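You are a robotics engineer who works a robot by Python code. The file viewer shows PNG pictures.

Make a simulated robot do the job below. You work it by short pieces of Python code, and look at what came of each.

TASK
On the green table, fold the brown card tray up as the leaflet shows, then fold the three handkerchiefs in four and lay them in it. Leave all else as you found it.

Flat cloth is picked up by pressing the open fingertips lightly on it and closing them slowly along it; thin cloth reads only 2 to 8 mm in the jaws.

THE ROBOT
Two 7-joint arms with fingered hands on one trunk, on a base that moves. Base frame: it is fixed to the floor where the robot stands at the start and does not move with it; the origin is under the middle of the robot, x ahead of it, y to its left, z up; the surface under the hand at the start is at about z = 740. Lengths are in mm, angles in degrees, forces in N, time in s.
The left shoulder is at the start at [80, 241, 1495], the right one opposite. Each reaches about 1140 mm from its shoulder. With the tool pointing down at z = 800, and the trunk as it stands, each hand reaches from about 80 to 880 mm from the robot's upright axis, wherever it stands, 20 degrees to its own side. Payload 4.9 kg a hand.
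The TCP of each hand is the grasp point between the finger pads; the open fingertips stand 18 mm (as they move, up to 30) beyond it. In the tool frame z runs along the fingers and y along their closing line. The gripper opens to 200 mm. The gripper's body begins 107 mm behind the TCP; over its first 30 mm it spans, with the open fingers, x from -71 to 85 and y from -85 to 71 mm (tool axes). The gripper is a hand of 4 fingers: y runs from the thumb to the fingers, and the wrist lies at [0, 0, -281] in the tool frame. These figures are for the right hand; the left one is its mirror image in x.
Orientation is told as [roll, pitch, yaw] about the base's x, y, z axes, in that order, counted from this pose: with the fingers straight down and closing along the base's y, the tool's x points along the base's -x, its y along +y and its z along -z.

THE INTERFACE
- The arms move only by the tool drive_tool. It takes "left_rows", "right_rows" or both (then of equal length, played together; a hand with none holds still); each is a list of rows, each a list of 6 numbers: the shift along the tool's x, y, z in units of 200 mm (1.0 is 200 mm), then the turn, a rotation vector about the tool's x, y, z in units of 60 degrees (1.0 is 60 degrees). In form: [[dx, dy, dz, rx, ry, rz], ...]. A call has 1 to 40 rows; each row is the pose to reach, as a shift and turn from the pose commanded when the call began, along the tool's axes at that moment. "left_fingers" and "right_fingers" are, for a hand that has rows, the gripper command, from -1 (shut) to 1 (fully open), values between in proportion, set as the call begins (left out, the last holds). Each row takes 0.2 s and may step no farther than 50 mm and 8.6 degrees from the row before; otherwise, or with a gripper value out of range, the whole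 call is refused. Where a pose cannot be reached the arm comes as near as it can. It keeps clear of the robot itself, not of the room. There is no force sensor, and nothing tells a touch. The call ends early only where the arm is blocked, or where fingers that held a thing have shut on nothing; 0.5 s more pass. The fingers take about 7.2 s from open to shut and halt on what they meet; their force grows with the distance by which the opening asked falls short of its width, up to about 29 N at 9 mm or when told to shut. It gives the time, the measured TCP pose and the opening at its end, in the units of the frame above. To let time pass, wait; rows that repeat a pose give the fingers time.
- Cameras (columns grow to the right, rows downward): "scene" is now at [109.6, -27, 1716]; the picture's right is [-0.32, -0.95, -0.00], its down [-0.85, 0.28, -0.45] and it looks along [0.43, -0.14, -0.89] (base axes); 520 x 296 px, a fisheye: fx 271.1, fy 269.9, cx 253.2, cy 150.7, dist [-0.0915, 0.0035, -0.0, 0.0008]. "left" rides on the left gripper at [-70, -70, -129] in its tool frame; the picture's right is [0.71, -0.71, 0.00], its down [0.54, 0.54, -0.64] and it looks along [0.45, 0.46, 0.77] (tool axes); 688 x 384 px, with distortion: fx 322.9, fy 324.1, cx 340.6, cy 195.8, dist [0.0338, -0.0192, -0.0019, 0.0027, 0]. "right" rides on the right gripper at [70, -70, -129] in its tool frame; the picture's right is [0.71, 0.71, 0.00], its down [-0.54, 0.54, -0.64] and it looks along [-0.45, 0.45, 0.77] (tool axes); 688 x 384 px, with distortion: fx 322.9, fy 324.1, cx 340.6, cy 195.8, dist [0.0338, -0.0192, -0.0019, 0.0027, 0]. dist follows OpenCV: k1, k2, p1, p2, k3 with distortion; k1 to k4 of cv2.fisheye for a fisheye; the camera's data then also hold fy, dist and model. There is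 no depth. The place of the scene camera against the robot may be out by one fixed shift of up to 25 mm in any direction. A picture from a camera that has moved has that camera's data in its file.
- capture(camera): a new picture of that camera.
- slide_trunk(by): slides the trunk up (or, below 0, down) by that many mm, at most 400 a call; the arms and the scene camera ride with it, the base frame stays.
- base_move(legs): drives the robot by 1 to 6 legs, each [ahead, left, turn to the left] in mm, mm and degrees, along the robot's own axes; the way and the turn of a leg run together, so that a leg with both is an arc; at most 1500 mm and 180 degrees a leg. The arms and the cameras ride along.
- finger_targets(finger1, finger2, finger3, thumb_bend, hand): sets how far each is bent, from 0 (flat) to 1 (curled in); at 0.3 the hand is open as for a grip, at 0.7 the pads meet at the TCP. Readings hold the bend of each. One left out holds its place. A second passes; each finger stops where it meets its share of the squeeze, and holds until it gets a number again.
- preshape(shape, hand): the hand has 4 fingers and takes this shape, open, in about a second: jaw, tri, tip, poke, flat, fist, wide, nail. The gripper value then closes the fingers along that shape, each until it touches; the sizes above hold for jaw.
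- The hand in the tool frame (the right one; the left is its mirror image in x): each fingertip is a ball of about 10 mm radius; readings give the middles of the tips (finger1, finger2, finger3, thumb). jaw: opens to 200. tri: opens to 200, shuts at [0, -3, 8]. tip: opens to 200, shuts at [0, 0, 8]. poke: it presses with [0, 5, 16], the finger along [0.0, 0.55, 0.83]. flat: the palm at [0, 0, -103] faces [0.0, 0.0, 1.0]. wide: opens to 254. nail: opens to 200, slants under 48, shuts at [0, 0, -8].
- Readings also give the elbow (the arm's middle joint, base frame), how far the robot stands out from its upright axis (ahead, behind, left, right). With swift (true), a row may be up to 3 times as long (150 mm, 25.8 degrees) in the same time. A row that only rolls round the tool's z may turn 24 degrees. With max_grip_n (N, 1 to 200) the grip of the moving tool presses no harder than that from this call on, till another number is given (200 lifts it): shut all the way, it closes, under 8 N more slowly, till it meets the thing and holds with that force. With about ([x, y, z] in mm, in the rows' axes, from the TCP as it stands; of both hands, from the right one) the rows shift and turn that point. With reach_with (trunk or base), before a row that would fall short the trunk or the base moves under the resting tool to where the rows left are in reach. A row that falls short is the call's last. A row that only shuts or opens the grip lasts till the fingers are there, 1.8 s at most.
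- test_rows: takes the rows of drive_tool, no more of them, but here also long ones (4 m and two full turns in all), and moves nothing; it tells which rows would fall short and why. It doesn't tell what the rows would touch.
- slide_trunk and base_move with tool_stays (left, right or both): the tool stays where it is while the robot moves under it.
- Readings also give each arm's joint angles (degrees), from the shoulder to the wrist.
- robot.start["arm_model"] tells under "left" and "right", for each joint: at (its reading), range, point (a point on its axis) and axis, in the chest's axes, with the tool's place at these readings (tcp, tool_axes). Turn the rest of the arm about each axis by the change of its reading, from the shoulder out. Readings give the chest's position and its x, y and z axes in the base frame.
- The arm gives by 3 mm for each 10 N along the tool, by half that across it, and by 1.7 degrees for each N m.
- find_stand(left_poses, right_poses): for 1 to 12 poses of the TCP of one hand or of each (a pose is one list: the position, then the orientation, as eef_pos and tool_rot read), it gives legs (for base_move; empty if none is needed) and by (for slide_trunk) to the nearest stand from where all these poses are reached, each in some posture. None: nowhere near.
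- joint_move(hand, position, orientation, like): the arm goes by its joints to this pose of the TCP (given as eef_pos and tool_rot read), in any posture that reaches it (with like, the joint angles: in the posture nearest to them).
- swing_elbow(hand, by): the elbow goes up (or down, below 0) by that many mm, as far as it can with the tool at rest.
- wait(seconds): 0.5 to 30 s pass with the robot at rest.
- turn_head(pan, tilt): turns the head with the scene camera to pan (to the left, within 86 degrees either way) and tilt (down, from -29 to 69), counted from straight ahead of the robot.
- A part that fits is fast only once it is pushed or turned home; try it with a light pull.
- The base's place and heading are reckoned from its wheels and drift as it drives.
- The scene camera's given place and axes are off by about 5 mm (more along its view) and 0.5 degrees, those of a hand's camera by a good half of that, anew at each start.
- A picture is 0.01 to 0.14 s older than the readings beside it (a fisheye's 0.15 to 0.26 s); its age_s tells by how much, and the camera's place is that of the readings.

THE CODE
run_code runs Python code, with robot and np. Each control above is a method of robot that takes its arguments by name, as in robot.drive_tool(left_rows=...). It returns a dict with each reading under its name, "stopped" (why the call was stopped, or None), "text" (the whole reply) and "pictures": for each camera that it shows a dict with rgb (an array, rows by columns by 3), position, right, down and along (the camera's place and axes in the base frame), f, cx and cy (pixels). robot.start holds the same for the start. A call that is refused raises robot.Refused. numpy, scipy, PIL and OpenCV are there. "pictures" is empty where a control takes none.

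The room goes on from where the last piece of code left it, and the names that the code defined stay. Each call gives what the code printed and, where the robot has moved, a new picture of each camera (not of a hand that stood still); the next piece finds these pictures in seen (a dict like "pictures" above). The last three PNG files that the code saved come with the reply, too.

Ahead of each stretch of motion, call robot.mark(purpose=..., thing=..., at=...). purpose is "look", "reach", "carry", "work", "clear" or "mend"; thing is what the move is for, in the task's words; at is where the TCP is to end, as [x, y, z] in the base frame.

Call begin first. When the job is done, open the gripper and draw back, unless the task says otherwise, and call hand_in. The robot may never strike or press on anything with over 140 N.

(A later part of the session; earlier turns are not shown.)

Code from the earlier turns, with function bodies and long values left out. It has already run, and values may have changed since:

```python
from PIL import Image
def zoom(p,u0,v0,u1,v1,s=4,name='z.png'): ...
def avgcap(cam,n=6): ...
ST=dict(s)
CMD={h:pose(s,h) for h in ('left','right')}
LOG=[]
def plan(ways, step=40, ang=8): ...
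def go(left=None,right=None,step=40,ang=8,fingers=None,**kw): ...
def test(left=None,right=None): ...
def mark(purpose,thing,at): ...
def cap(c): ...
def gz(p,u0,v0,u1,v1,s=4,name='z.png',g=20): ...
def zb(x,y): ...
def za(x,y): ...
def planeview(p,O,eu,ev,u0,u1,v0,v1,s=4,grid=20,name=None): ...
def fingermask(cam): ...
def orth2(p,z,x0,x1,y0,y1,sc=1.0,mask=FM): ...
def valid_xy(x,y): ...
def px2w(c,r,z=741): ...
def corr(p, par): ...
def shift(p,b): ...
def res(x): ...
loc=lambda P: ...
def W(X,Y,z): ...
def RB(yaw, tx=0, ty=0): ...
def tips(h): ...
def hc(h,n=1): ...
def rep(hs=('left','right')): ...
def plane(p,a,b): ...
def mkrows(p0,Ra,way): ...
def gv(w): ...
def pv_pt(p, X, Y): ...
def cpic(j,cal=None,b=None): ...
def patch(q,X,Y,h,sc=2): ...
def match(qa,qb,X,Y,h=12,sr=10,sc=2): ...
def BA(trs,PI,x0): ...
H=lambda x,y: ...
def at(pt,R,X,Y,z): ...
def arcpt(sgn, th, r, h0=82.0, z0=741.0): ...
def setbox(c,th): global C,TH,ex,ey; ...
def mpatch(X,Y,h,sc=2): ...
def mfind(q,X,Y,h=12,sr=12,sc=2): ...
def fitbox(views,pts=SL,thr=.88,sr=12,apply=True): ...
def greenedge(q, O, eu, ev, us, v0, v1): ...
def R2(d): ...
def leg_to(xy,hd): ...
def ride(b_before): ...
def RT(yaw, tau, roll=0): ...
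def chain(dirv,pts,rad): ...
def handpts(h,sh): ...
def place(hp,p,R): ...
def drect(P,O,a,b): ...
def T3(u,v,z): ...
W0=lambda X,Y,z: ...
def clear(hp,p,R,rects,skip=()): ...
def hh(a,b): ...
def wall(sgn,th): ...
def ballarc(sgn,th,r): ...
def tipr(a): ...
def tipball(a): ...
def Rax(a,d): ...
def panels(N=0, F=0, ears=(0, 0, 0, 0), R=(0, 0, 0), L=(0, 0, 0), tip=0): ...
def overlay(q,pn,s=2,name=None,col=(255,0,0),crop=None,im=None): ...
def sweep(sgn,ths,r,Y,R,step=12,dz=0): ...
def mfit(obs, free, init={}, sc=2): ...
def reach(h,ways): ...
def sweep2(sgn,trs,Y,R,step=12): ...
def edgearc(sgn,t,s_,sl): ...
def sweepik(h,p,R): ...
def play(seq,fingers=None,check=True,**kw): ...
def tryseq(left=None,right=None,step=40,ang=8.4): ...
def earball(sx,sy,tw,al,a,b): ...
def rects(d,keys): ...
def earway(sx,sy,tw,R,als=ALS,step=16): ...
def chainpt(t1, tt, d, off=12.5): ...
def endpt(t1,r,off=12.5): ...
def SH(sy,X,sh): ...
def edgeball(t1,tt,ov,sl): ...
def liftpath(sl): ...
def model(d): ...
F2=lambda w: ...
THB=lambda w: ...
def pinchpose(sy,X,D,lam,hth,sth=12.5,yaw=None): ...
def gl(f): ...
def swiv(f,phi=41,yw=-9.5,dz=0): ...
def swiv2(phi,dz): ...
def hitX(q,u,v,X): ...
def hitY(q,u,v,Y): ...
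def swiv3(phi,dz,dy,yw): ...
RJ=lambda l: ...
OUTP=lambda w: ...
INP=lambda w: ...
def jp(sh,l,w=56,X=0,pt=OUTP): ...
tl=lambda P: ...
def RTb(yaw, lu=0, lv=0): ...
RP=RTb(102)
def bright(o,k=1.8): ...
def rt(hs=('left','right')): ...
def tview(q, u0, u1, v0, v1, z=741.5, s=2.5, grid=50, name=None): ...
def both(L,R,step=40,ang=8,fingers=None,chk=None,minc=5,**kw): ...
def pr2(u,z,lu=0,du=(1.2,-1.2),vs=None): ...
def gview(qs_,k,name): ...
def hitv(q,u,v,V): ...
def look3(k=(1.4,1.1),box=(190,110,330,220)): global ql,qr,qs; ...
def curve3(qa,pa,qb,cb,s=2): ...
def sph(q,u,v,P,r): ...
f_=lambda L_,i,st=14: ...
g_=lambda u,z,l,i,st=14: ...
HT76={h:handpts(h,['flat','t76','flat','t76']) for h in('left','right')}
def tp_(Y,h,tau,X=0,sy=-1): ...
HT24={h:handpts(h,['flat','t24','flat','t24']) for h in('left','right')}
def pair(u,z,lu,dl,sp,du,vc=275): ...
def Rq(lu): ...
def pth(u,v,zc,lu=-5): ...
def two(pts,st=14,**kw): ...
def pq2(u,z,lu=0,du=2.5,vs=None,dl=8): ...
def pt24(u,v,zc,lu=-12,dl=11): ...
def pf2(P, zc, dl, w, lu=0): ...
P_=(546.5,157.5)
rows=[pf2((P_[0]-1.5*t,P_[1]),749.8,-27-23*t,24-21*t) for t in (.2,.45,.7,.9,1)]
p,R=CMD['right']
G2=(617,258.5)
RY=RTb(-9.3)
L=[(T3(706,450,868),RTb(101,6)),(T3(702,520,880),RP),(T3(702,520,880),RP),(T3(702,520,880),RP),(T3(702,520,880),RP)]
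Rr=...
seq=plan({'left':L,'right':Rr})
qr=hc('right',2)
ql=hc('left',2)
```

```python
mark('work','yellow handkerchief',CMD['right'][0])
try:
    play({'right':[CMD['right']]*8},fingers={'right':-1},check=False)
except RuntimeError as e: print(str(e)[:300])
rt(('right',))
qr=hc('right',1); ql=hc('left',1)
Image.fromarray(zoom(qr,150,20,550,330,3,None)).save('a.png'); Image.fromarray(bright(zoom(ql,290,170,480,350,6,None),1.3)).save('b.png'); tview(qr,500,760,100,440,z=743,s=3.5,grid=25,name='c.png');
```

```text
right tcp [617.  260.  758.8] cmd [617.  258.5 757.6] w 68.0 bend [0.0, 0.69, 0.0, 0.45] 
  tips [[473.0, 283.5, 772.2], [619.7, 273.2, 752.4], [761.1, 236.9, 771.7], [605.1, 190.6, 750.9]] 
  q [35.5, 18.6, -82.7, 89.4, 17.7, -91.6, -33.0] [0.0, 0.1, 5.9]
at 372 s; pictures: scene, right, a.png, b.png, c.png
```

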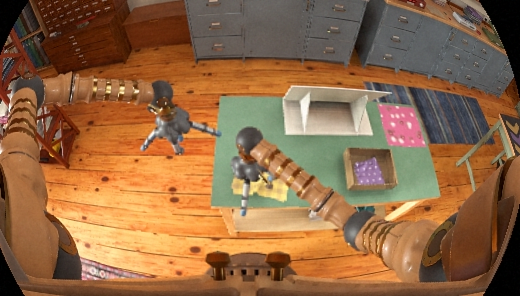

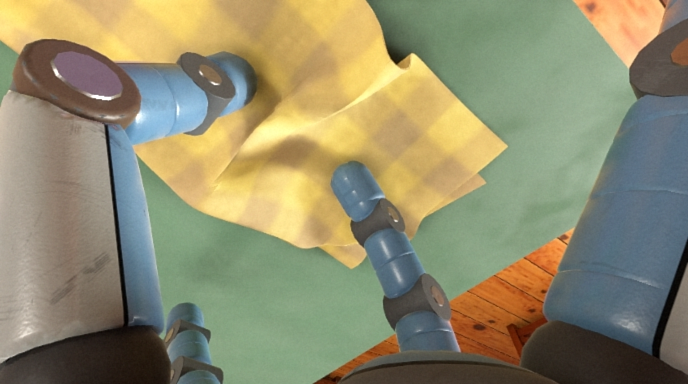

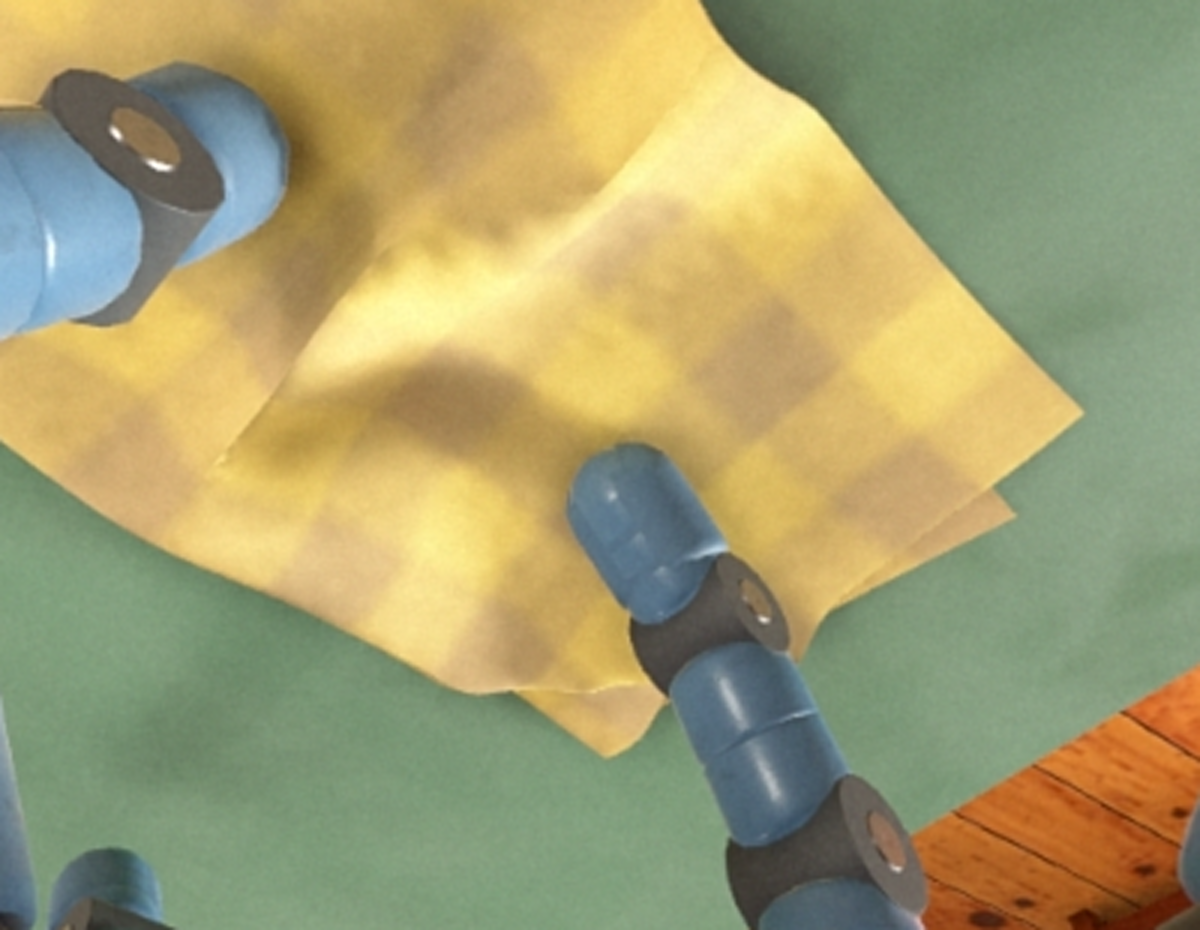

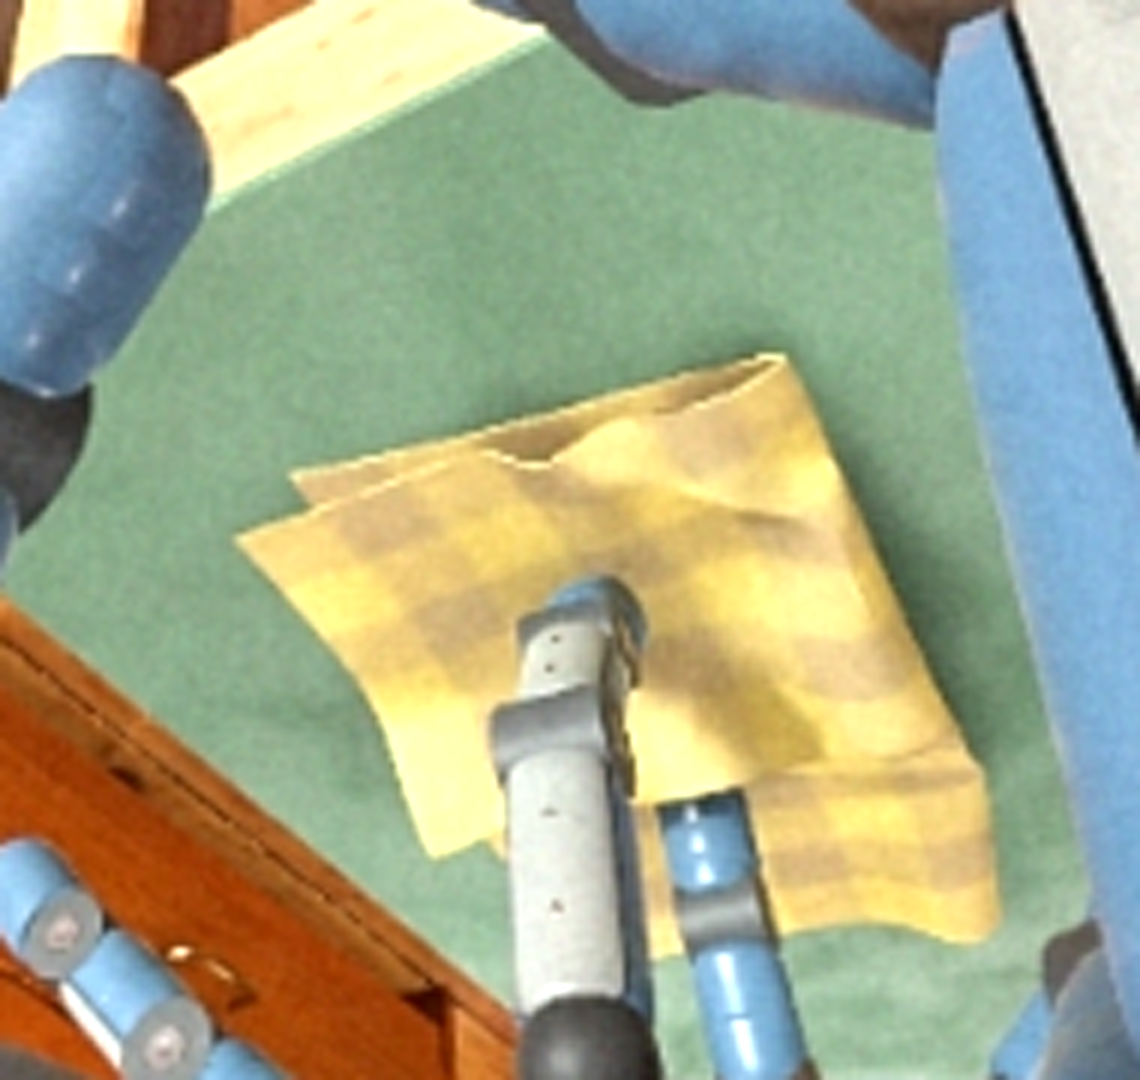

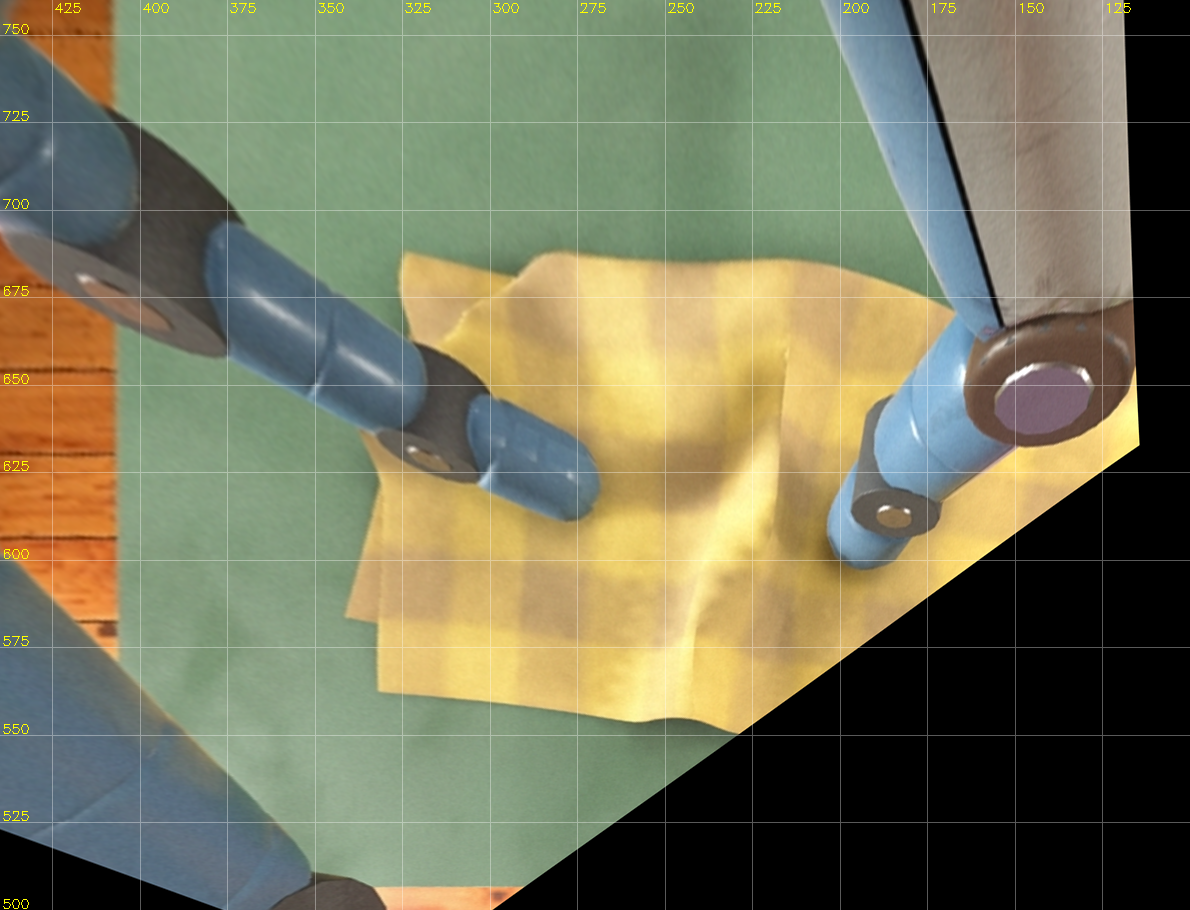

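```python
print(LOG[-1][:200]); print([l for l in LOG[-1].split('\n') if 'right' in l or 'stop' in l.lower()])
r=robot.capture(camera='right'); print({k:v for k,v in r.items() if k.startswith('right') or k=='time'}); print(r['text'][:600])
```

```text
time: 371.7
left_eef_pos: [542.1, 684.9, 879.6]
left_tool_rot: [0.3, 0.1, 117.0]
left_width: 24.8
left_shape: tip
left_bend: [0.0, 0.65, 0.0, 0.65]
left_fingertips: [[-145.8, -0.4, -13.2], [-0.1, 22.6
['right_eef_pos: [528.4, 411.2, 758.8]', 'right_tool_rot: [0.0, 0.1, 5.9]', 'right_width: 68.0', 'right_shape: tip', 'right_bend: [0.0, 0.69, 0.0, 0.45]', 'right_fingertips: [[145.9, 0.3, -13.1], [-0.6, 13.5, 6.4], [-145.9, 0.1, -13.2], [0.7, -70.4, 7.9]]', 'right_joint angles: [35.5, 18.6, -82.7, 89.4, 17.7, -91.6, -33.0]', 'right_elbow: [315.0, 52.0, 1071.0]', "right joints allow a turn about the tool's z of: [220.0, -190.0]"]
{}
taken
at 376 s; pictures: none, as the robot has not moved
```

```python
qr=hc('right',1); ql=hc('left',1)
Image.fromarray(zoom(qr,150,20,550,330,3,None)).save('a.png'); Image.fromarray(bright(zoom(ql,290,170,480,350,6,None),1.3)).save('b.png'); tview(qr,500,760,100,440,z=743,s=3.5,grid=25,name='c.png');
```

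```text
at 376 s; pictures: a.png, b.png, c.png
```

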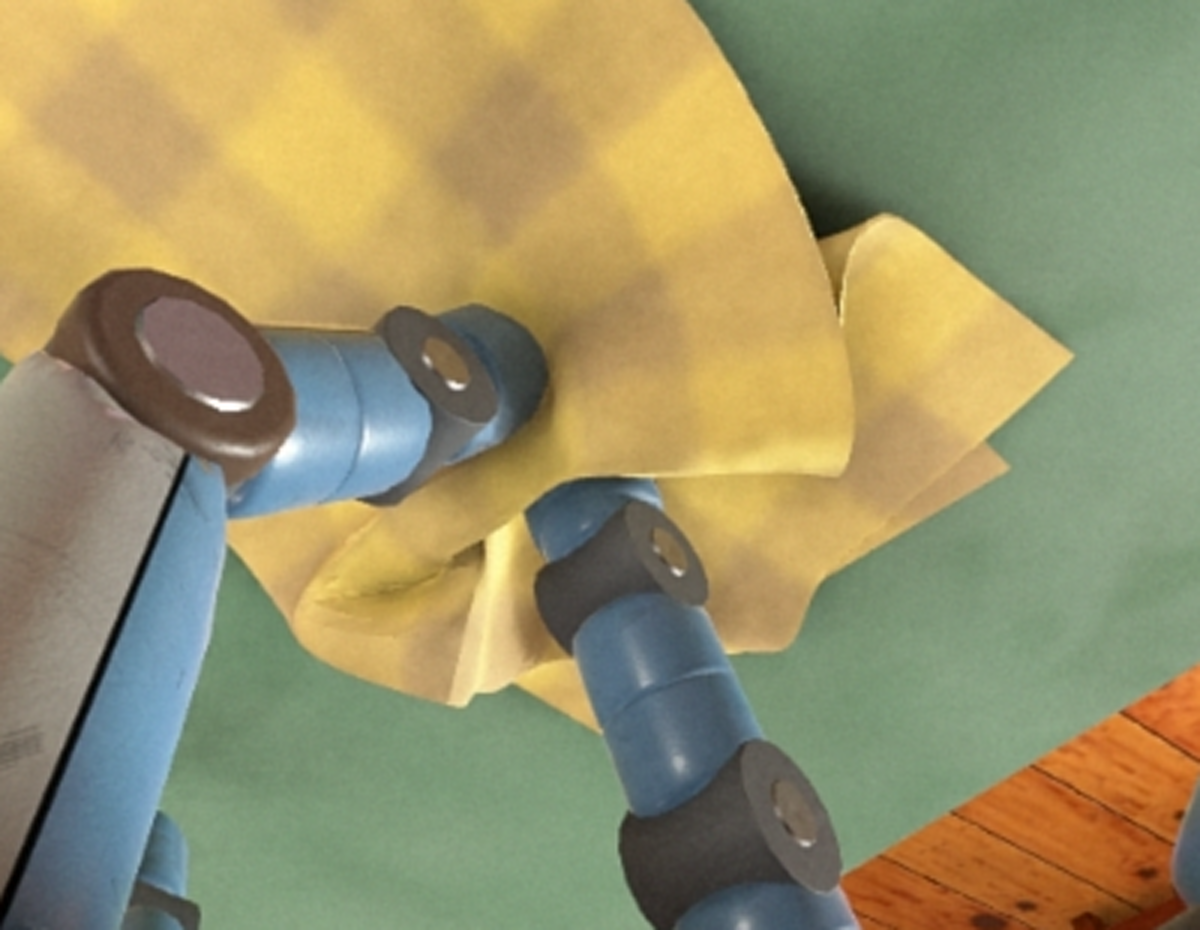

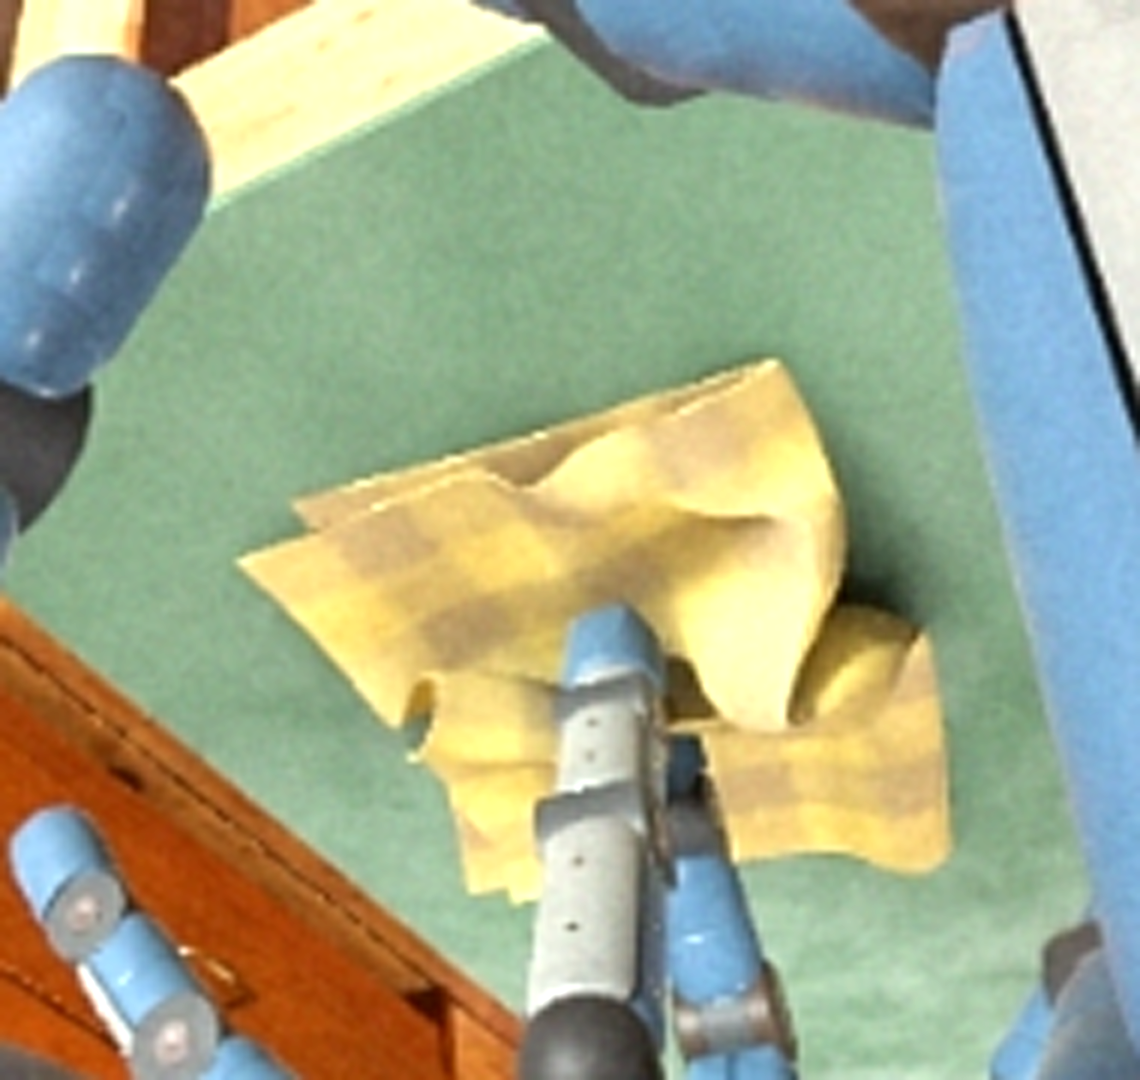

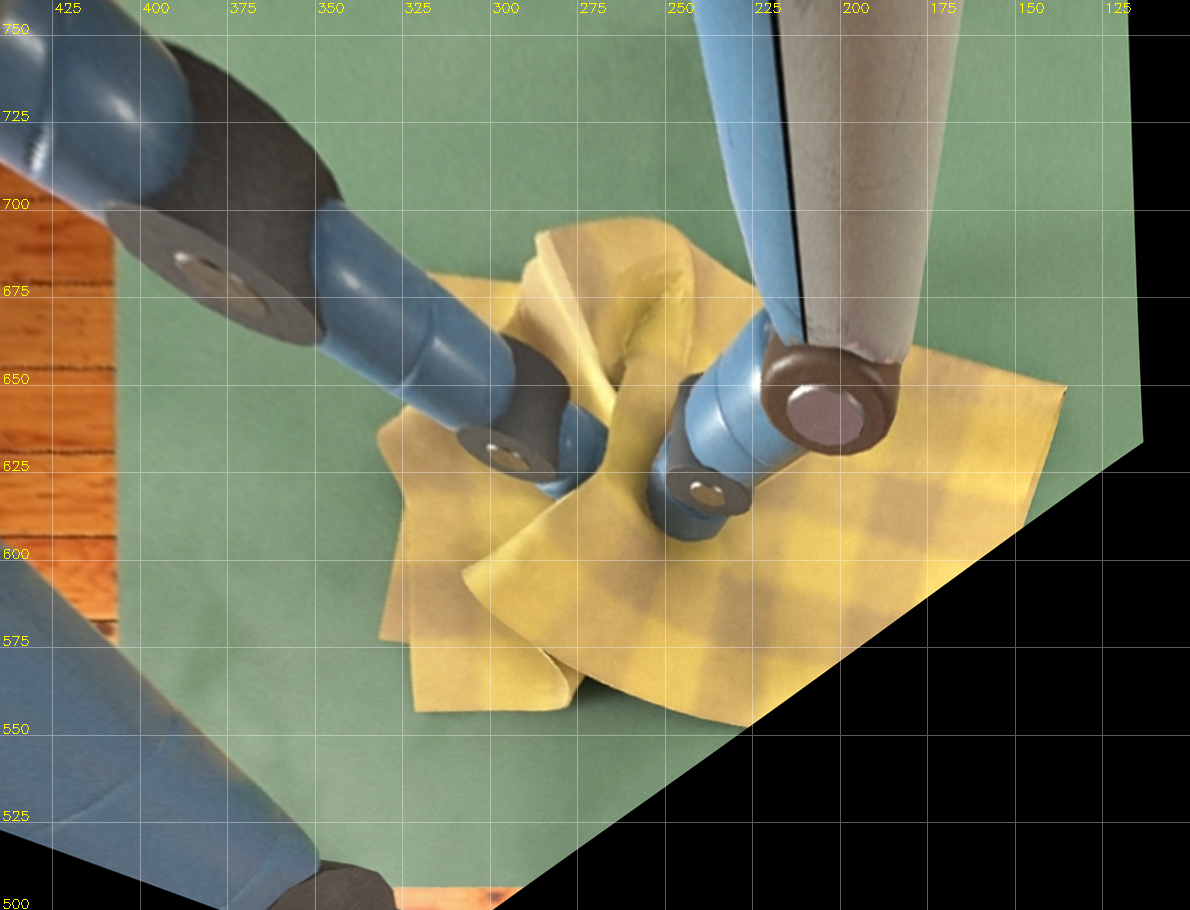

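```python
mark('mend','yellow handkerchief',T3(*G2,757))
try:
    play({'right':[(T3(*G2,757.0),RY)]*14},fingers={'right':gv(78)},check=False)
except RuntimeError as e: print(str(e)[:300])
rt(('right',)); print(ST['time'])
qr=hc('right',2); ql=hc('left',2)
Image.fromarray(bright(zoom(ql,290,170,480,350,6,None),1.3)).save('a.png'); tview(qr,500,760,100,440,z=743,s=3.5,grid=25,name='b.png');tview(ql,500,760,100,440,z=743,s=3.5,grid=25,name='c.png');
```

```text
right tcp [617.4 259.4 759.6] cmd [617.  258.5 757. ] w 77.4 bend [0.0, 0.54, 0.0, 0.54] 
  tips [[473.3, 282.8, 772.7], [625.2, 307.3, 751.5], [761.4, 236.2, 772.8], [609.9, 210.8, 751.5]] 
  q [36.0, 18.4, -82.8, 89.6, 17.7, -91.4, -33.3] [0.4, 0.0, 5.9]
379.8
at 380 s; pictures: scene, right, a.png, b.png, c.png
```

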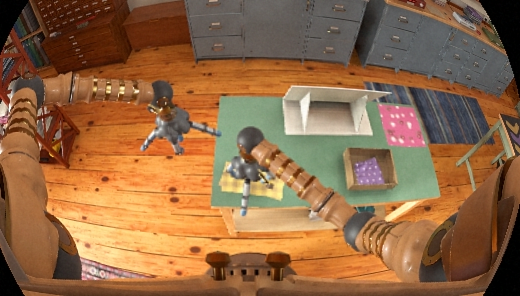

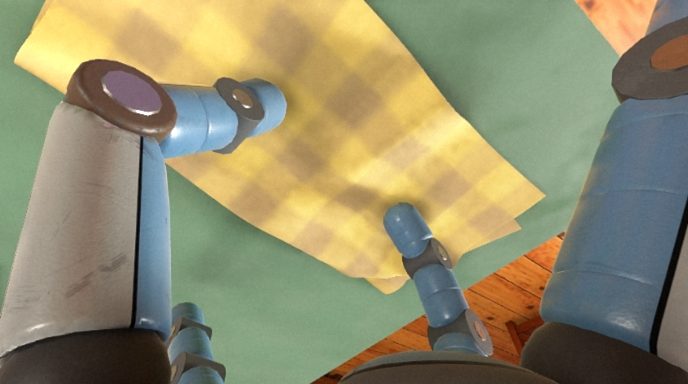

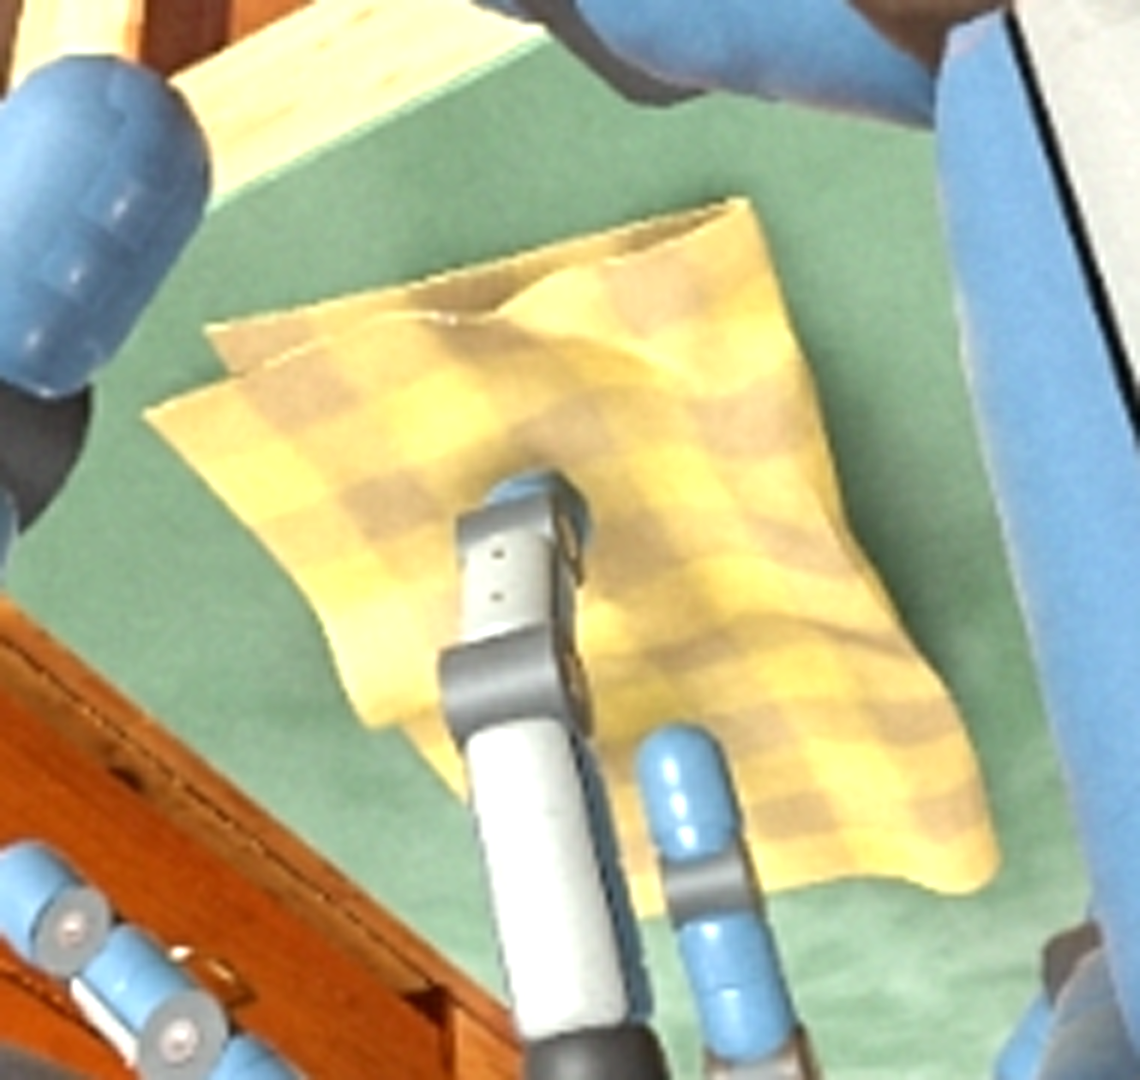

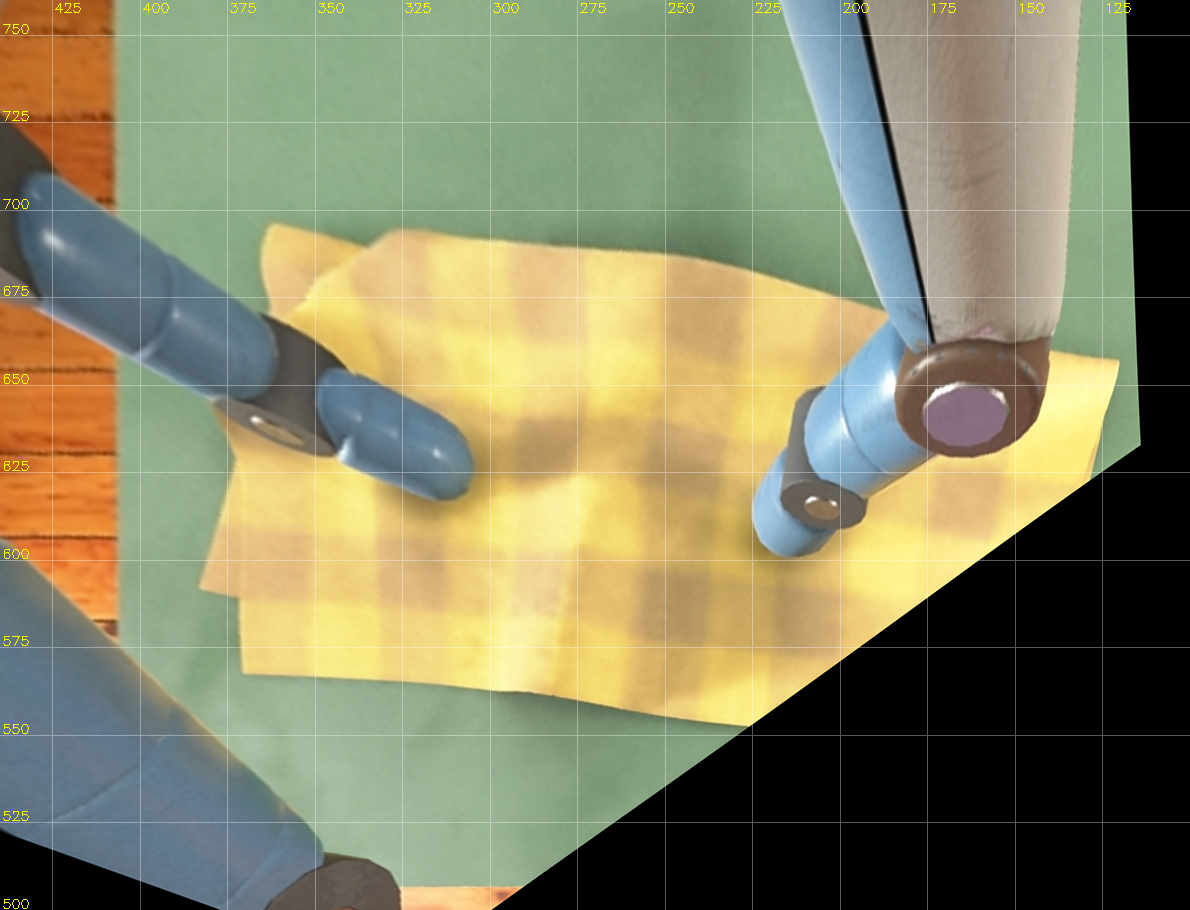

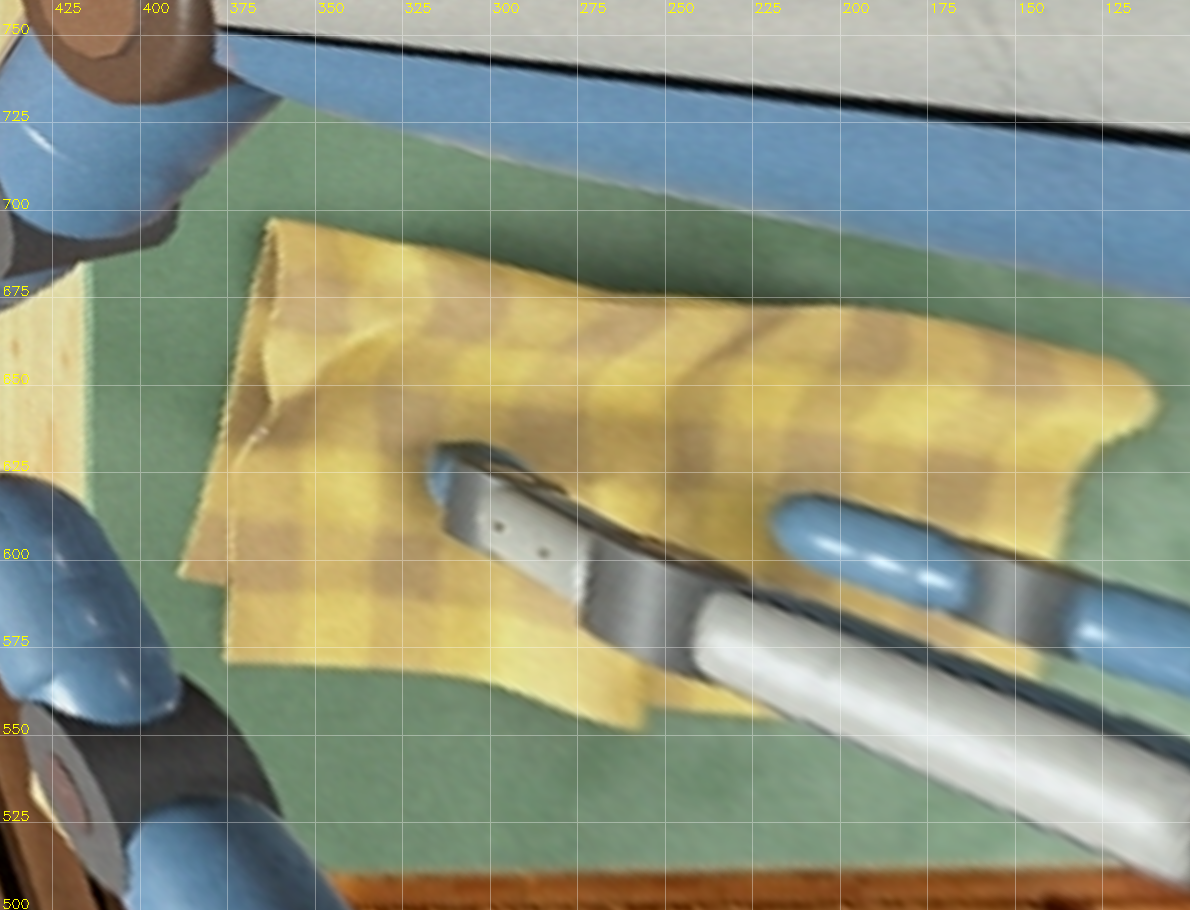

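```python
G2=(615.5,249.8)
mark('mend','yellow handkerchief',T3(*G2,757))
go(right=[(T3(617,258.5,766),RY,9),(T3(*G2,766),RY,9),(T3(*G2,756.6),RY,5)])
rt(('right',))
mark('work','yellow handkerchief',CMD['right'][0])
try:
    play({'right':[CMD['right']]*3},fingers={'right':-1},check=False); print(ST['time'],ST['right_bend'],ST['right_fingertips'])
    play({'right':[CMD['right']]*8},check=False)
except RuntimeError as e: print(str(e)[:300])
rt(('right',)); print(ST['time'])
qr=hc('right',1); ql=hc('left',1)
Image.fromarray(zoom(qr,150,20,550,330,3,None)).save('a.png'); Image.fromarray(bright(zoom(ql,290,170,480,350,6,None),1.3)).save('b.png'); tview(qr,500,760,100,440,z=743,s=3.5,grid=25,name='c.png');
```

```text
right tcp [615.2 251.2 759.3] cmd [615.5 249.8 756.6] w 79.0 bend [0.0, 0.54, 0.0, 0.54] 
  tips [[471.2, 274.6, 772.4], [621.4, 300.1, 751.2], [759.3, 228.0, 772.5], [607.8, 202.5, 751.3]] 
  q [38.6, 17.5, -83.9, 90.4, 16.8, -91.8, -34.6] [0.2, 0.0, 5.9]
385.3 [0.2, 0.7, 0.21, 0.7] [[124.3, -0.5, 3.2], [0.4, 12.5, 6.5], [-122.7, -0.2, 3.4], [0.3, -7.3, 7.2]]
right tcp [615.7 250.1 758.4] cmd [615.5 249.8 756.6] w 4.5 bend [0.26, 0.7, 0.26, 0.7] 
  tips [[501.6, 268.0, 752.1], [617.3, 262.5, 751.9], [730.0, 231.6, 752.8], [614.2, 242.9, 751.2]] 
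  q [38.2, 17.7, -83.8, 90.1, 16.7, -92.0, -34.3] [-0.2, 0.0, 5.8]
387.0
at 387 s; pictures: scene, right, a.png, b.png, c.png
```

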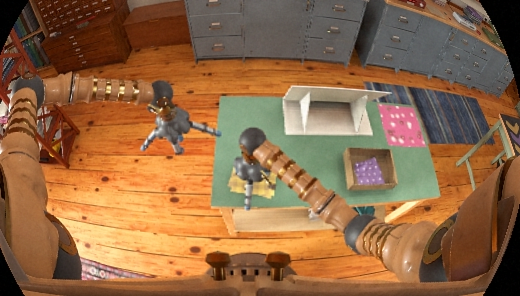

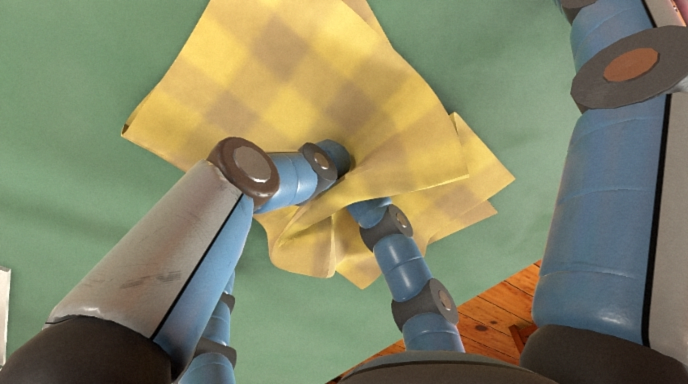

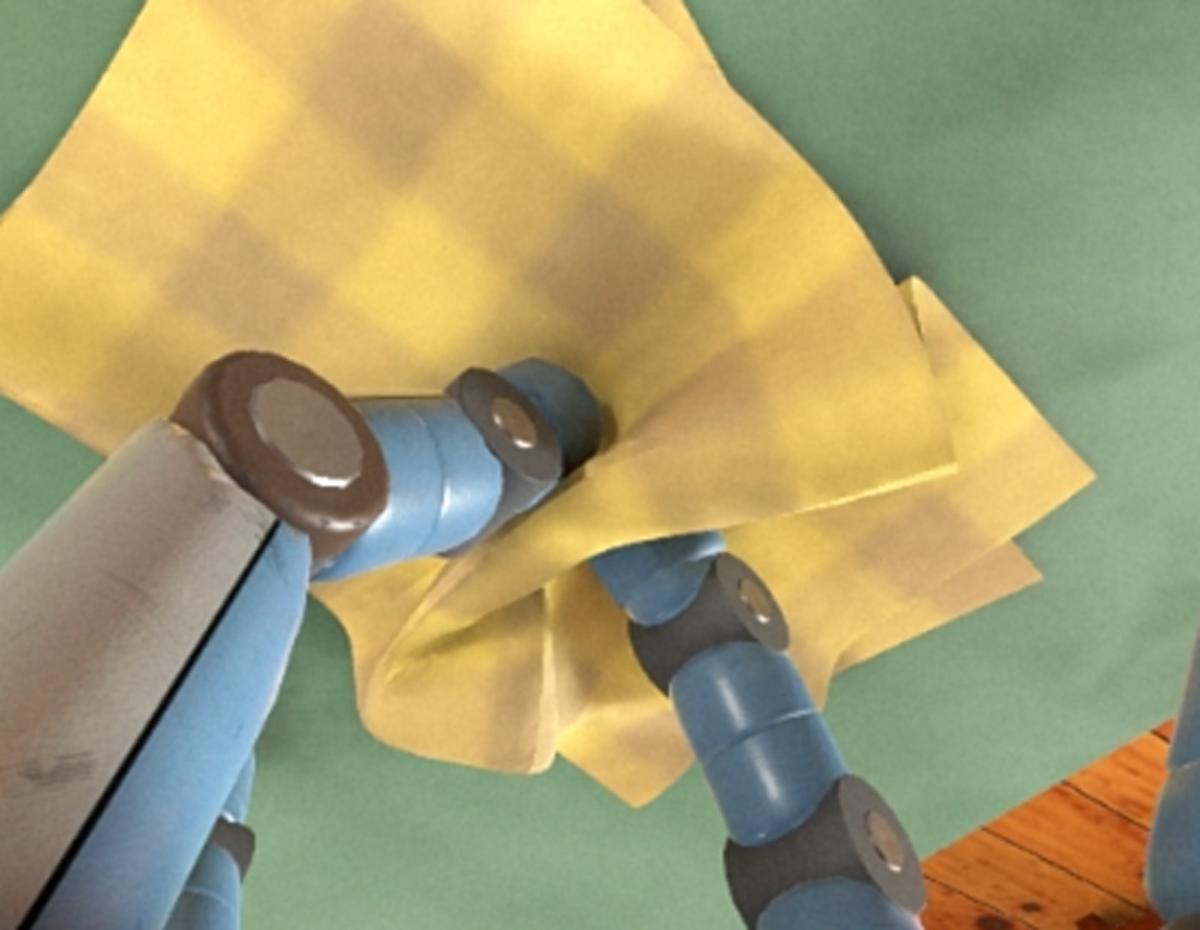

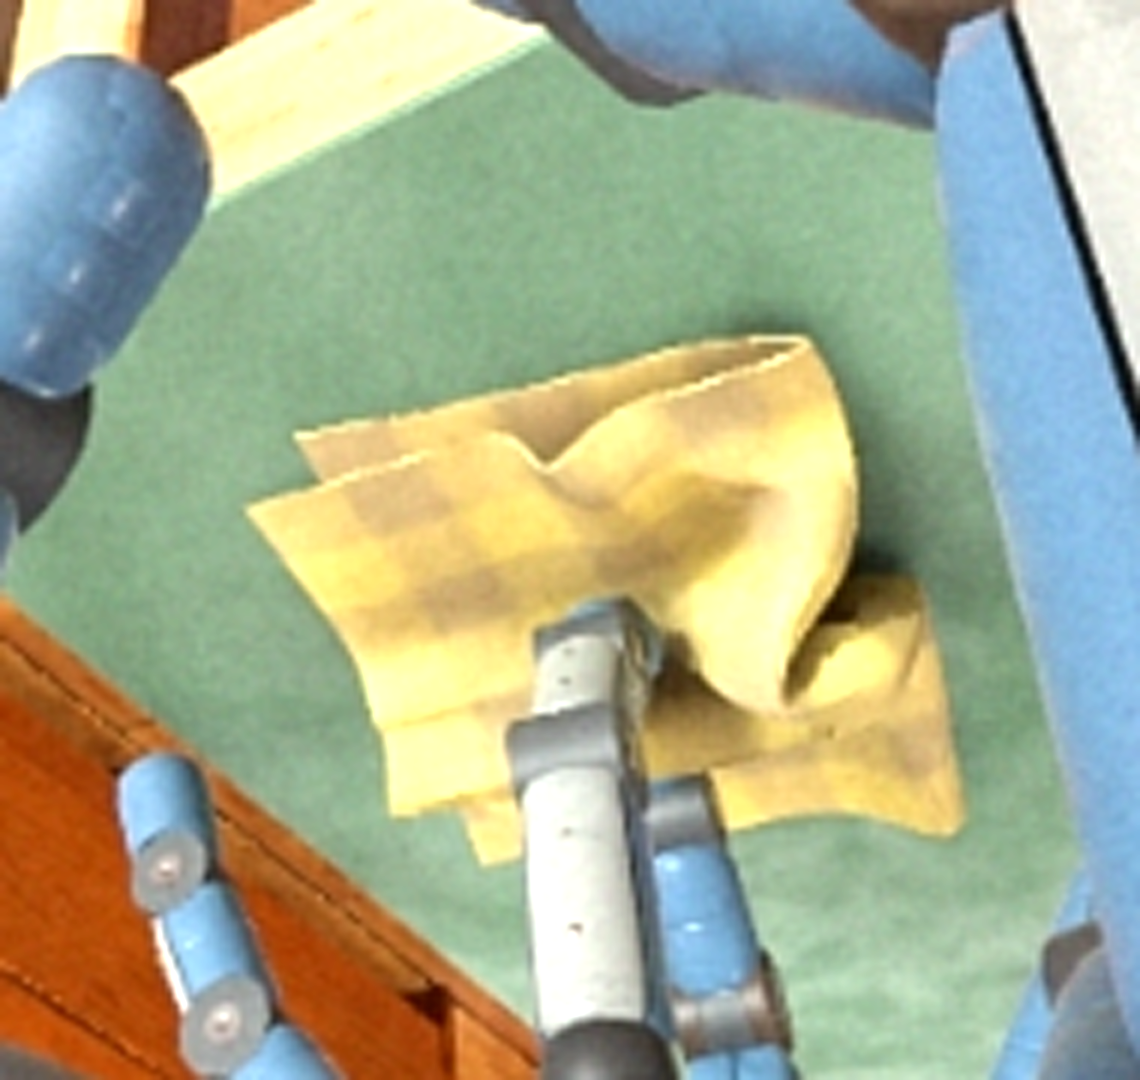

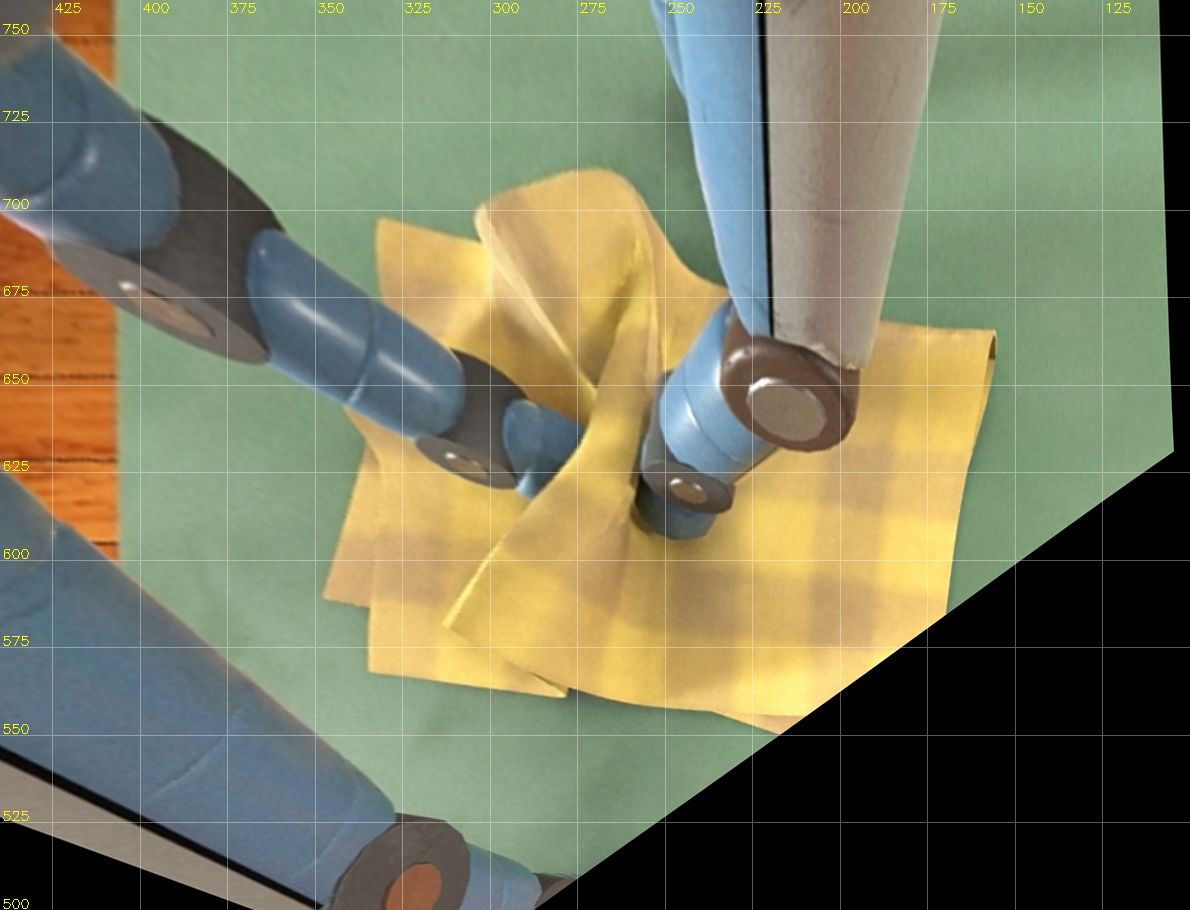

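```python
mark('carry','yellow handkerchief',T3(620,235,880))
go(right=[(T3(*G2,778),RY,7),(T3(*G2,825),RY,12),(T3(620,238,880),RTb(-6),16)])
rt(('right',))
qr=hc('right',1); ql=hc('left',1); qs=avgcap('scene',3)
Image.fromarray(zoom(qr,150,20,550,330,3,None)).save('a.png'); Image.fromarray(bright(zoom(ql,290,200,480,384,6,None),1.3)).save('b.png'); zoom(qs,210,120,300,210,10,'c.png');
```

```text
right tcp [620.2 238.6 879.8] cmd [620. 238. 880.] w 4.3 bend [0.26, 0.7, 0.26, 0.7] 
  tips [[505.3, 250.4, 873.7], [621.1, 251.2, 873.4], [735.3, 226.4, 874.0], [619.1, 231.5, 872.6]] 
  q [38.9, 21.4, -81.5, 105.3, 21.6, -107.0, -34.5] [0.3, 0.1, 8.9]
at 391 s; pictures: scene, right, a.png, b.png, c.png
```

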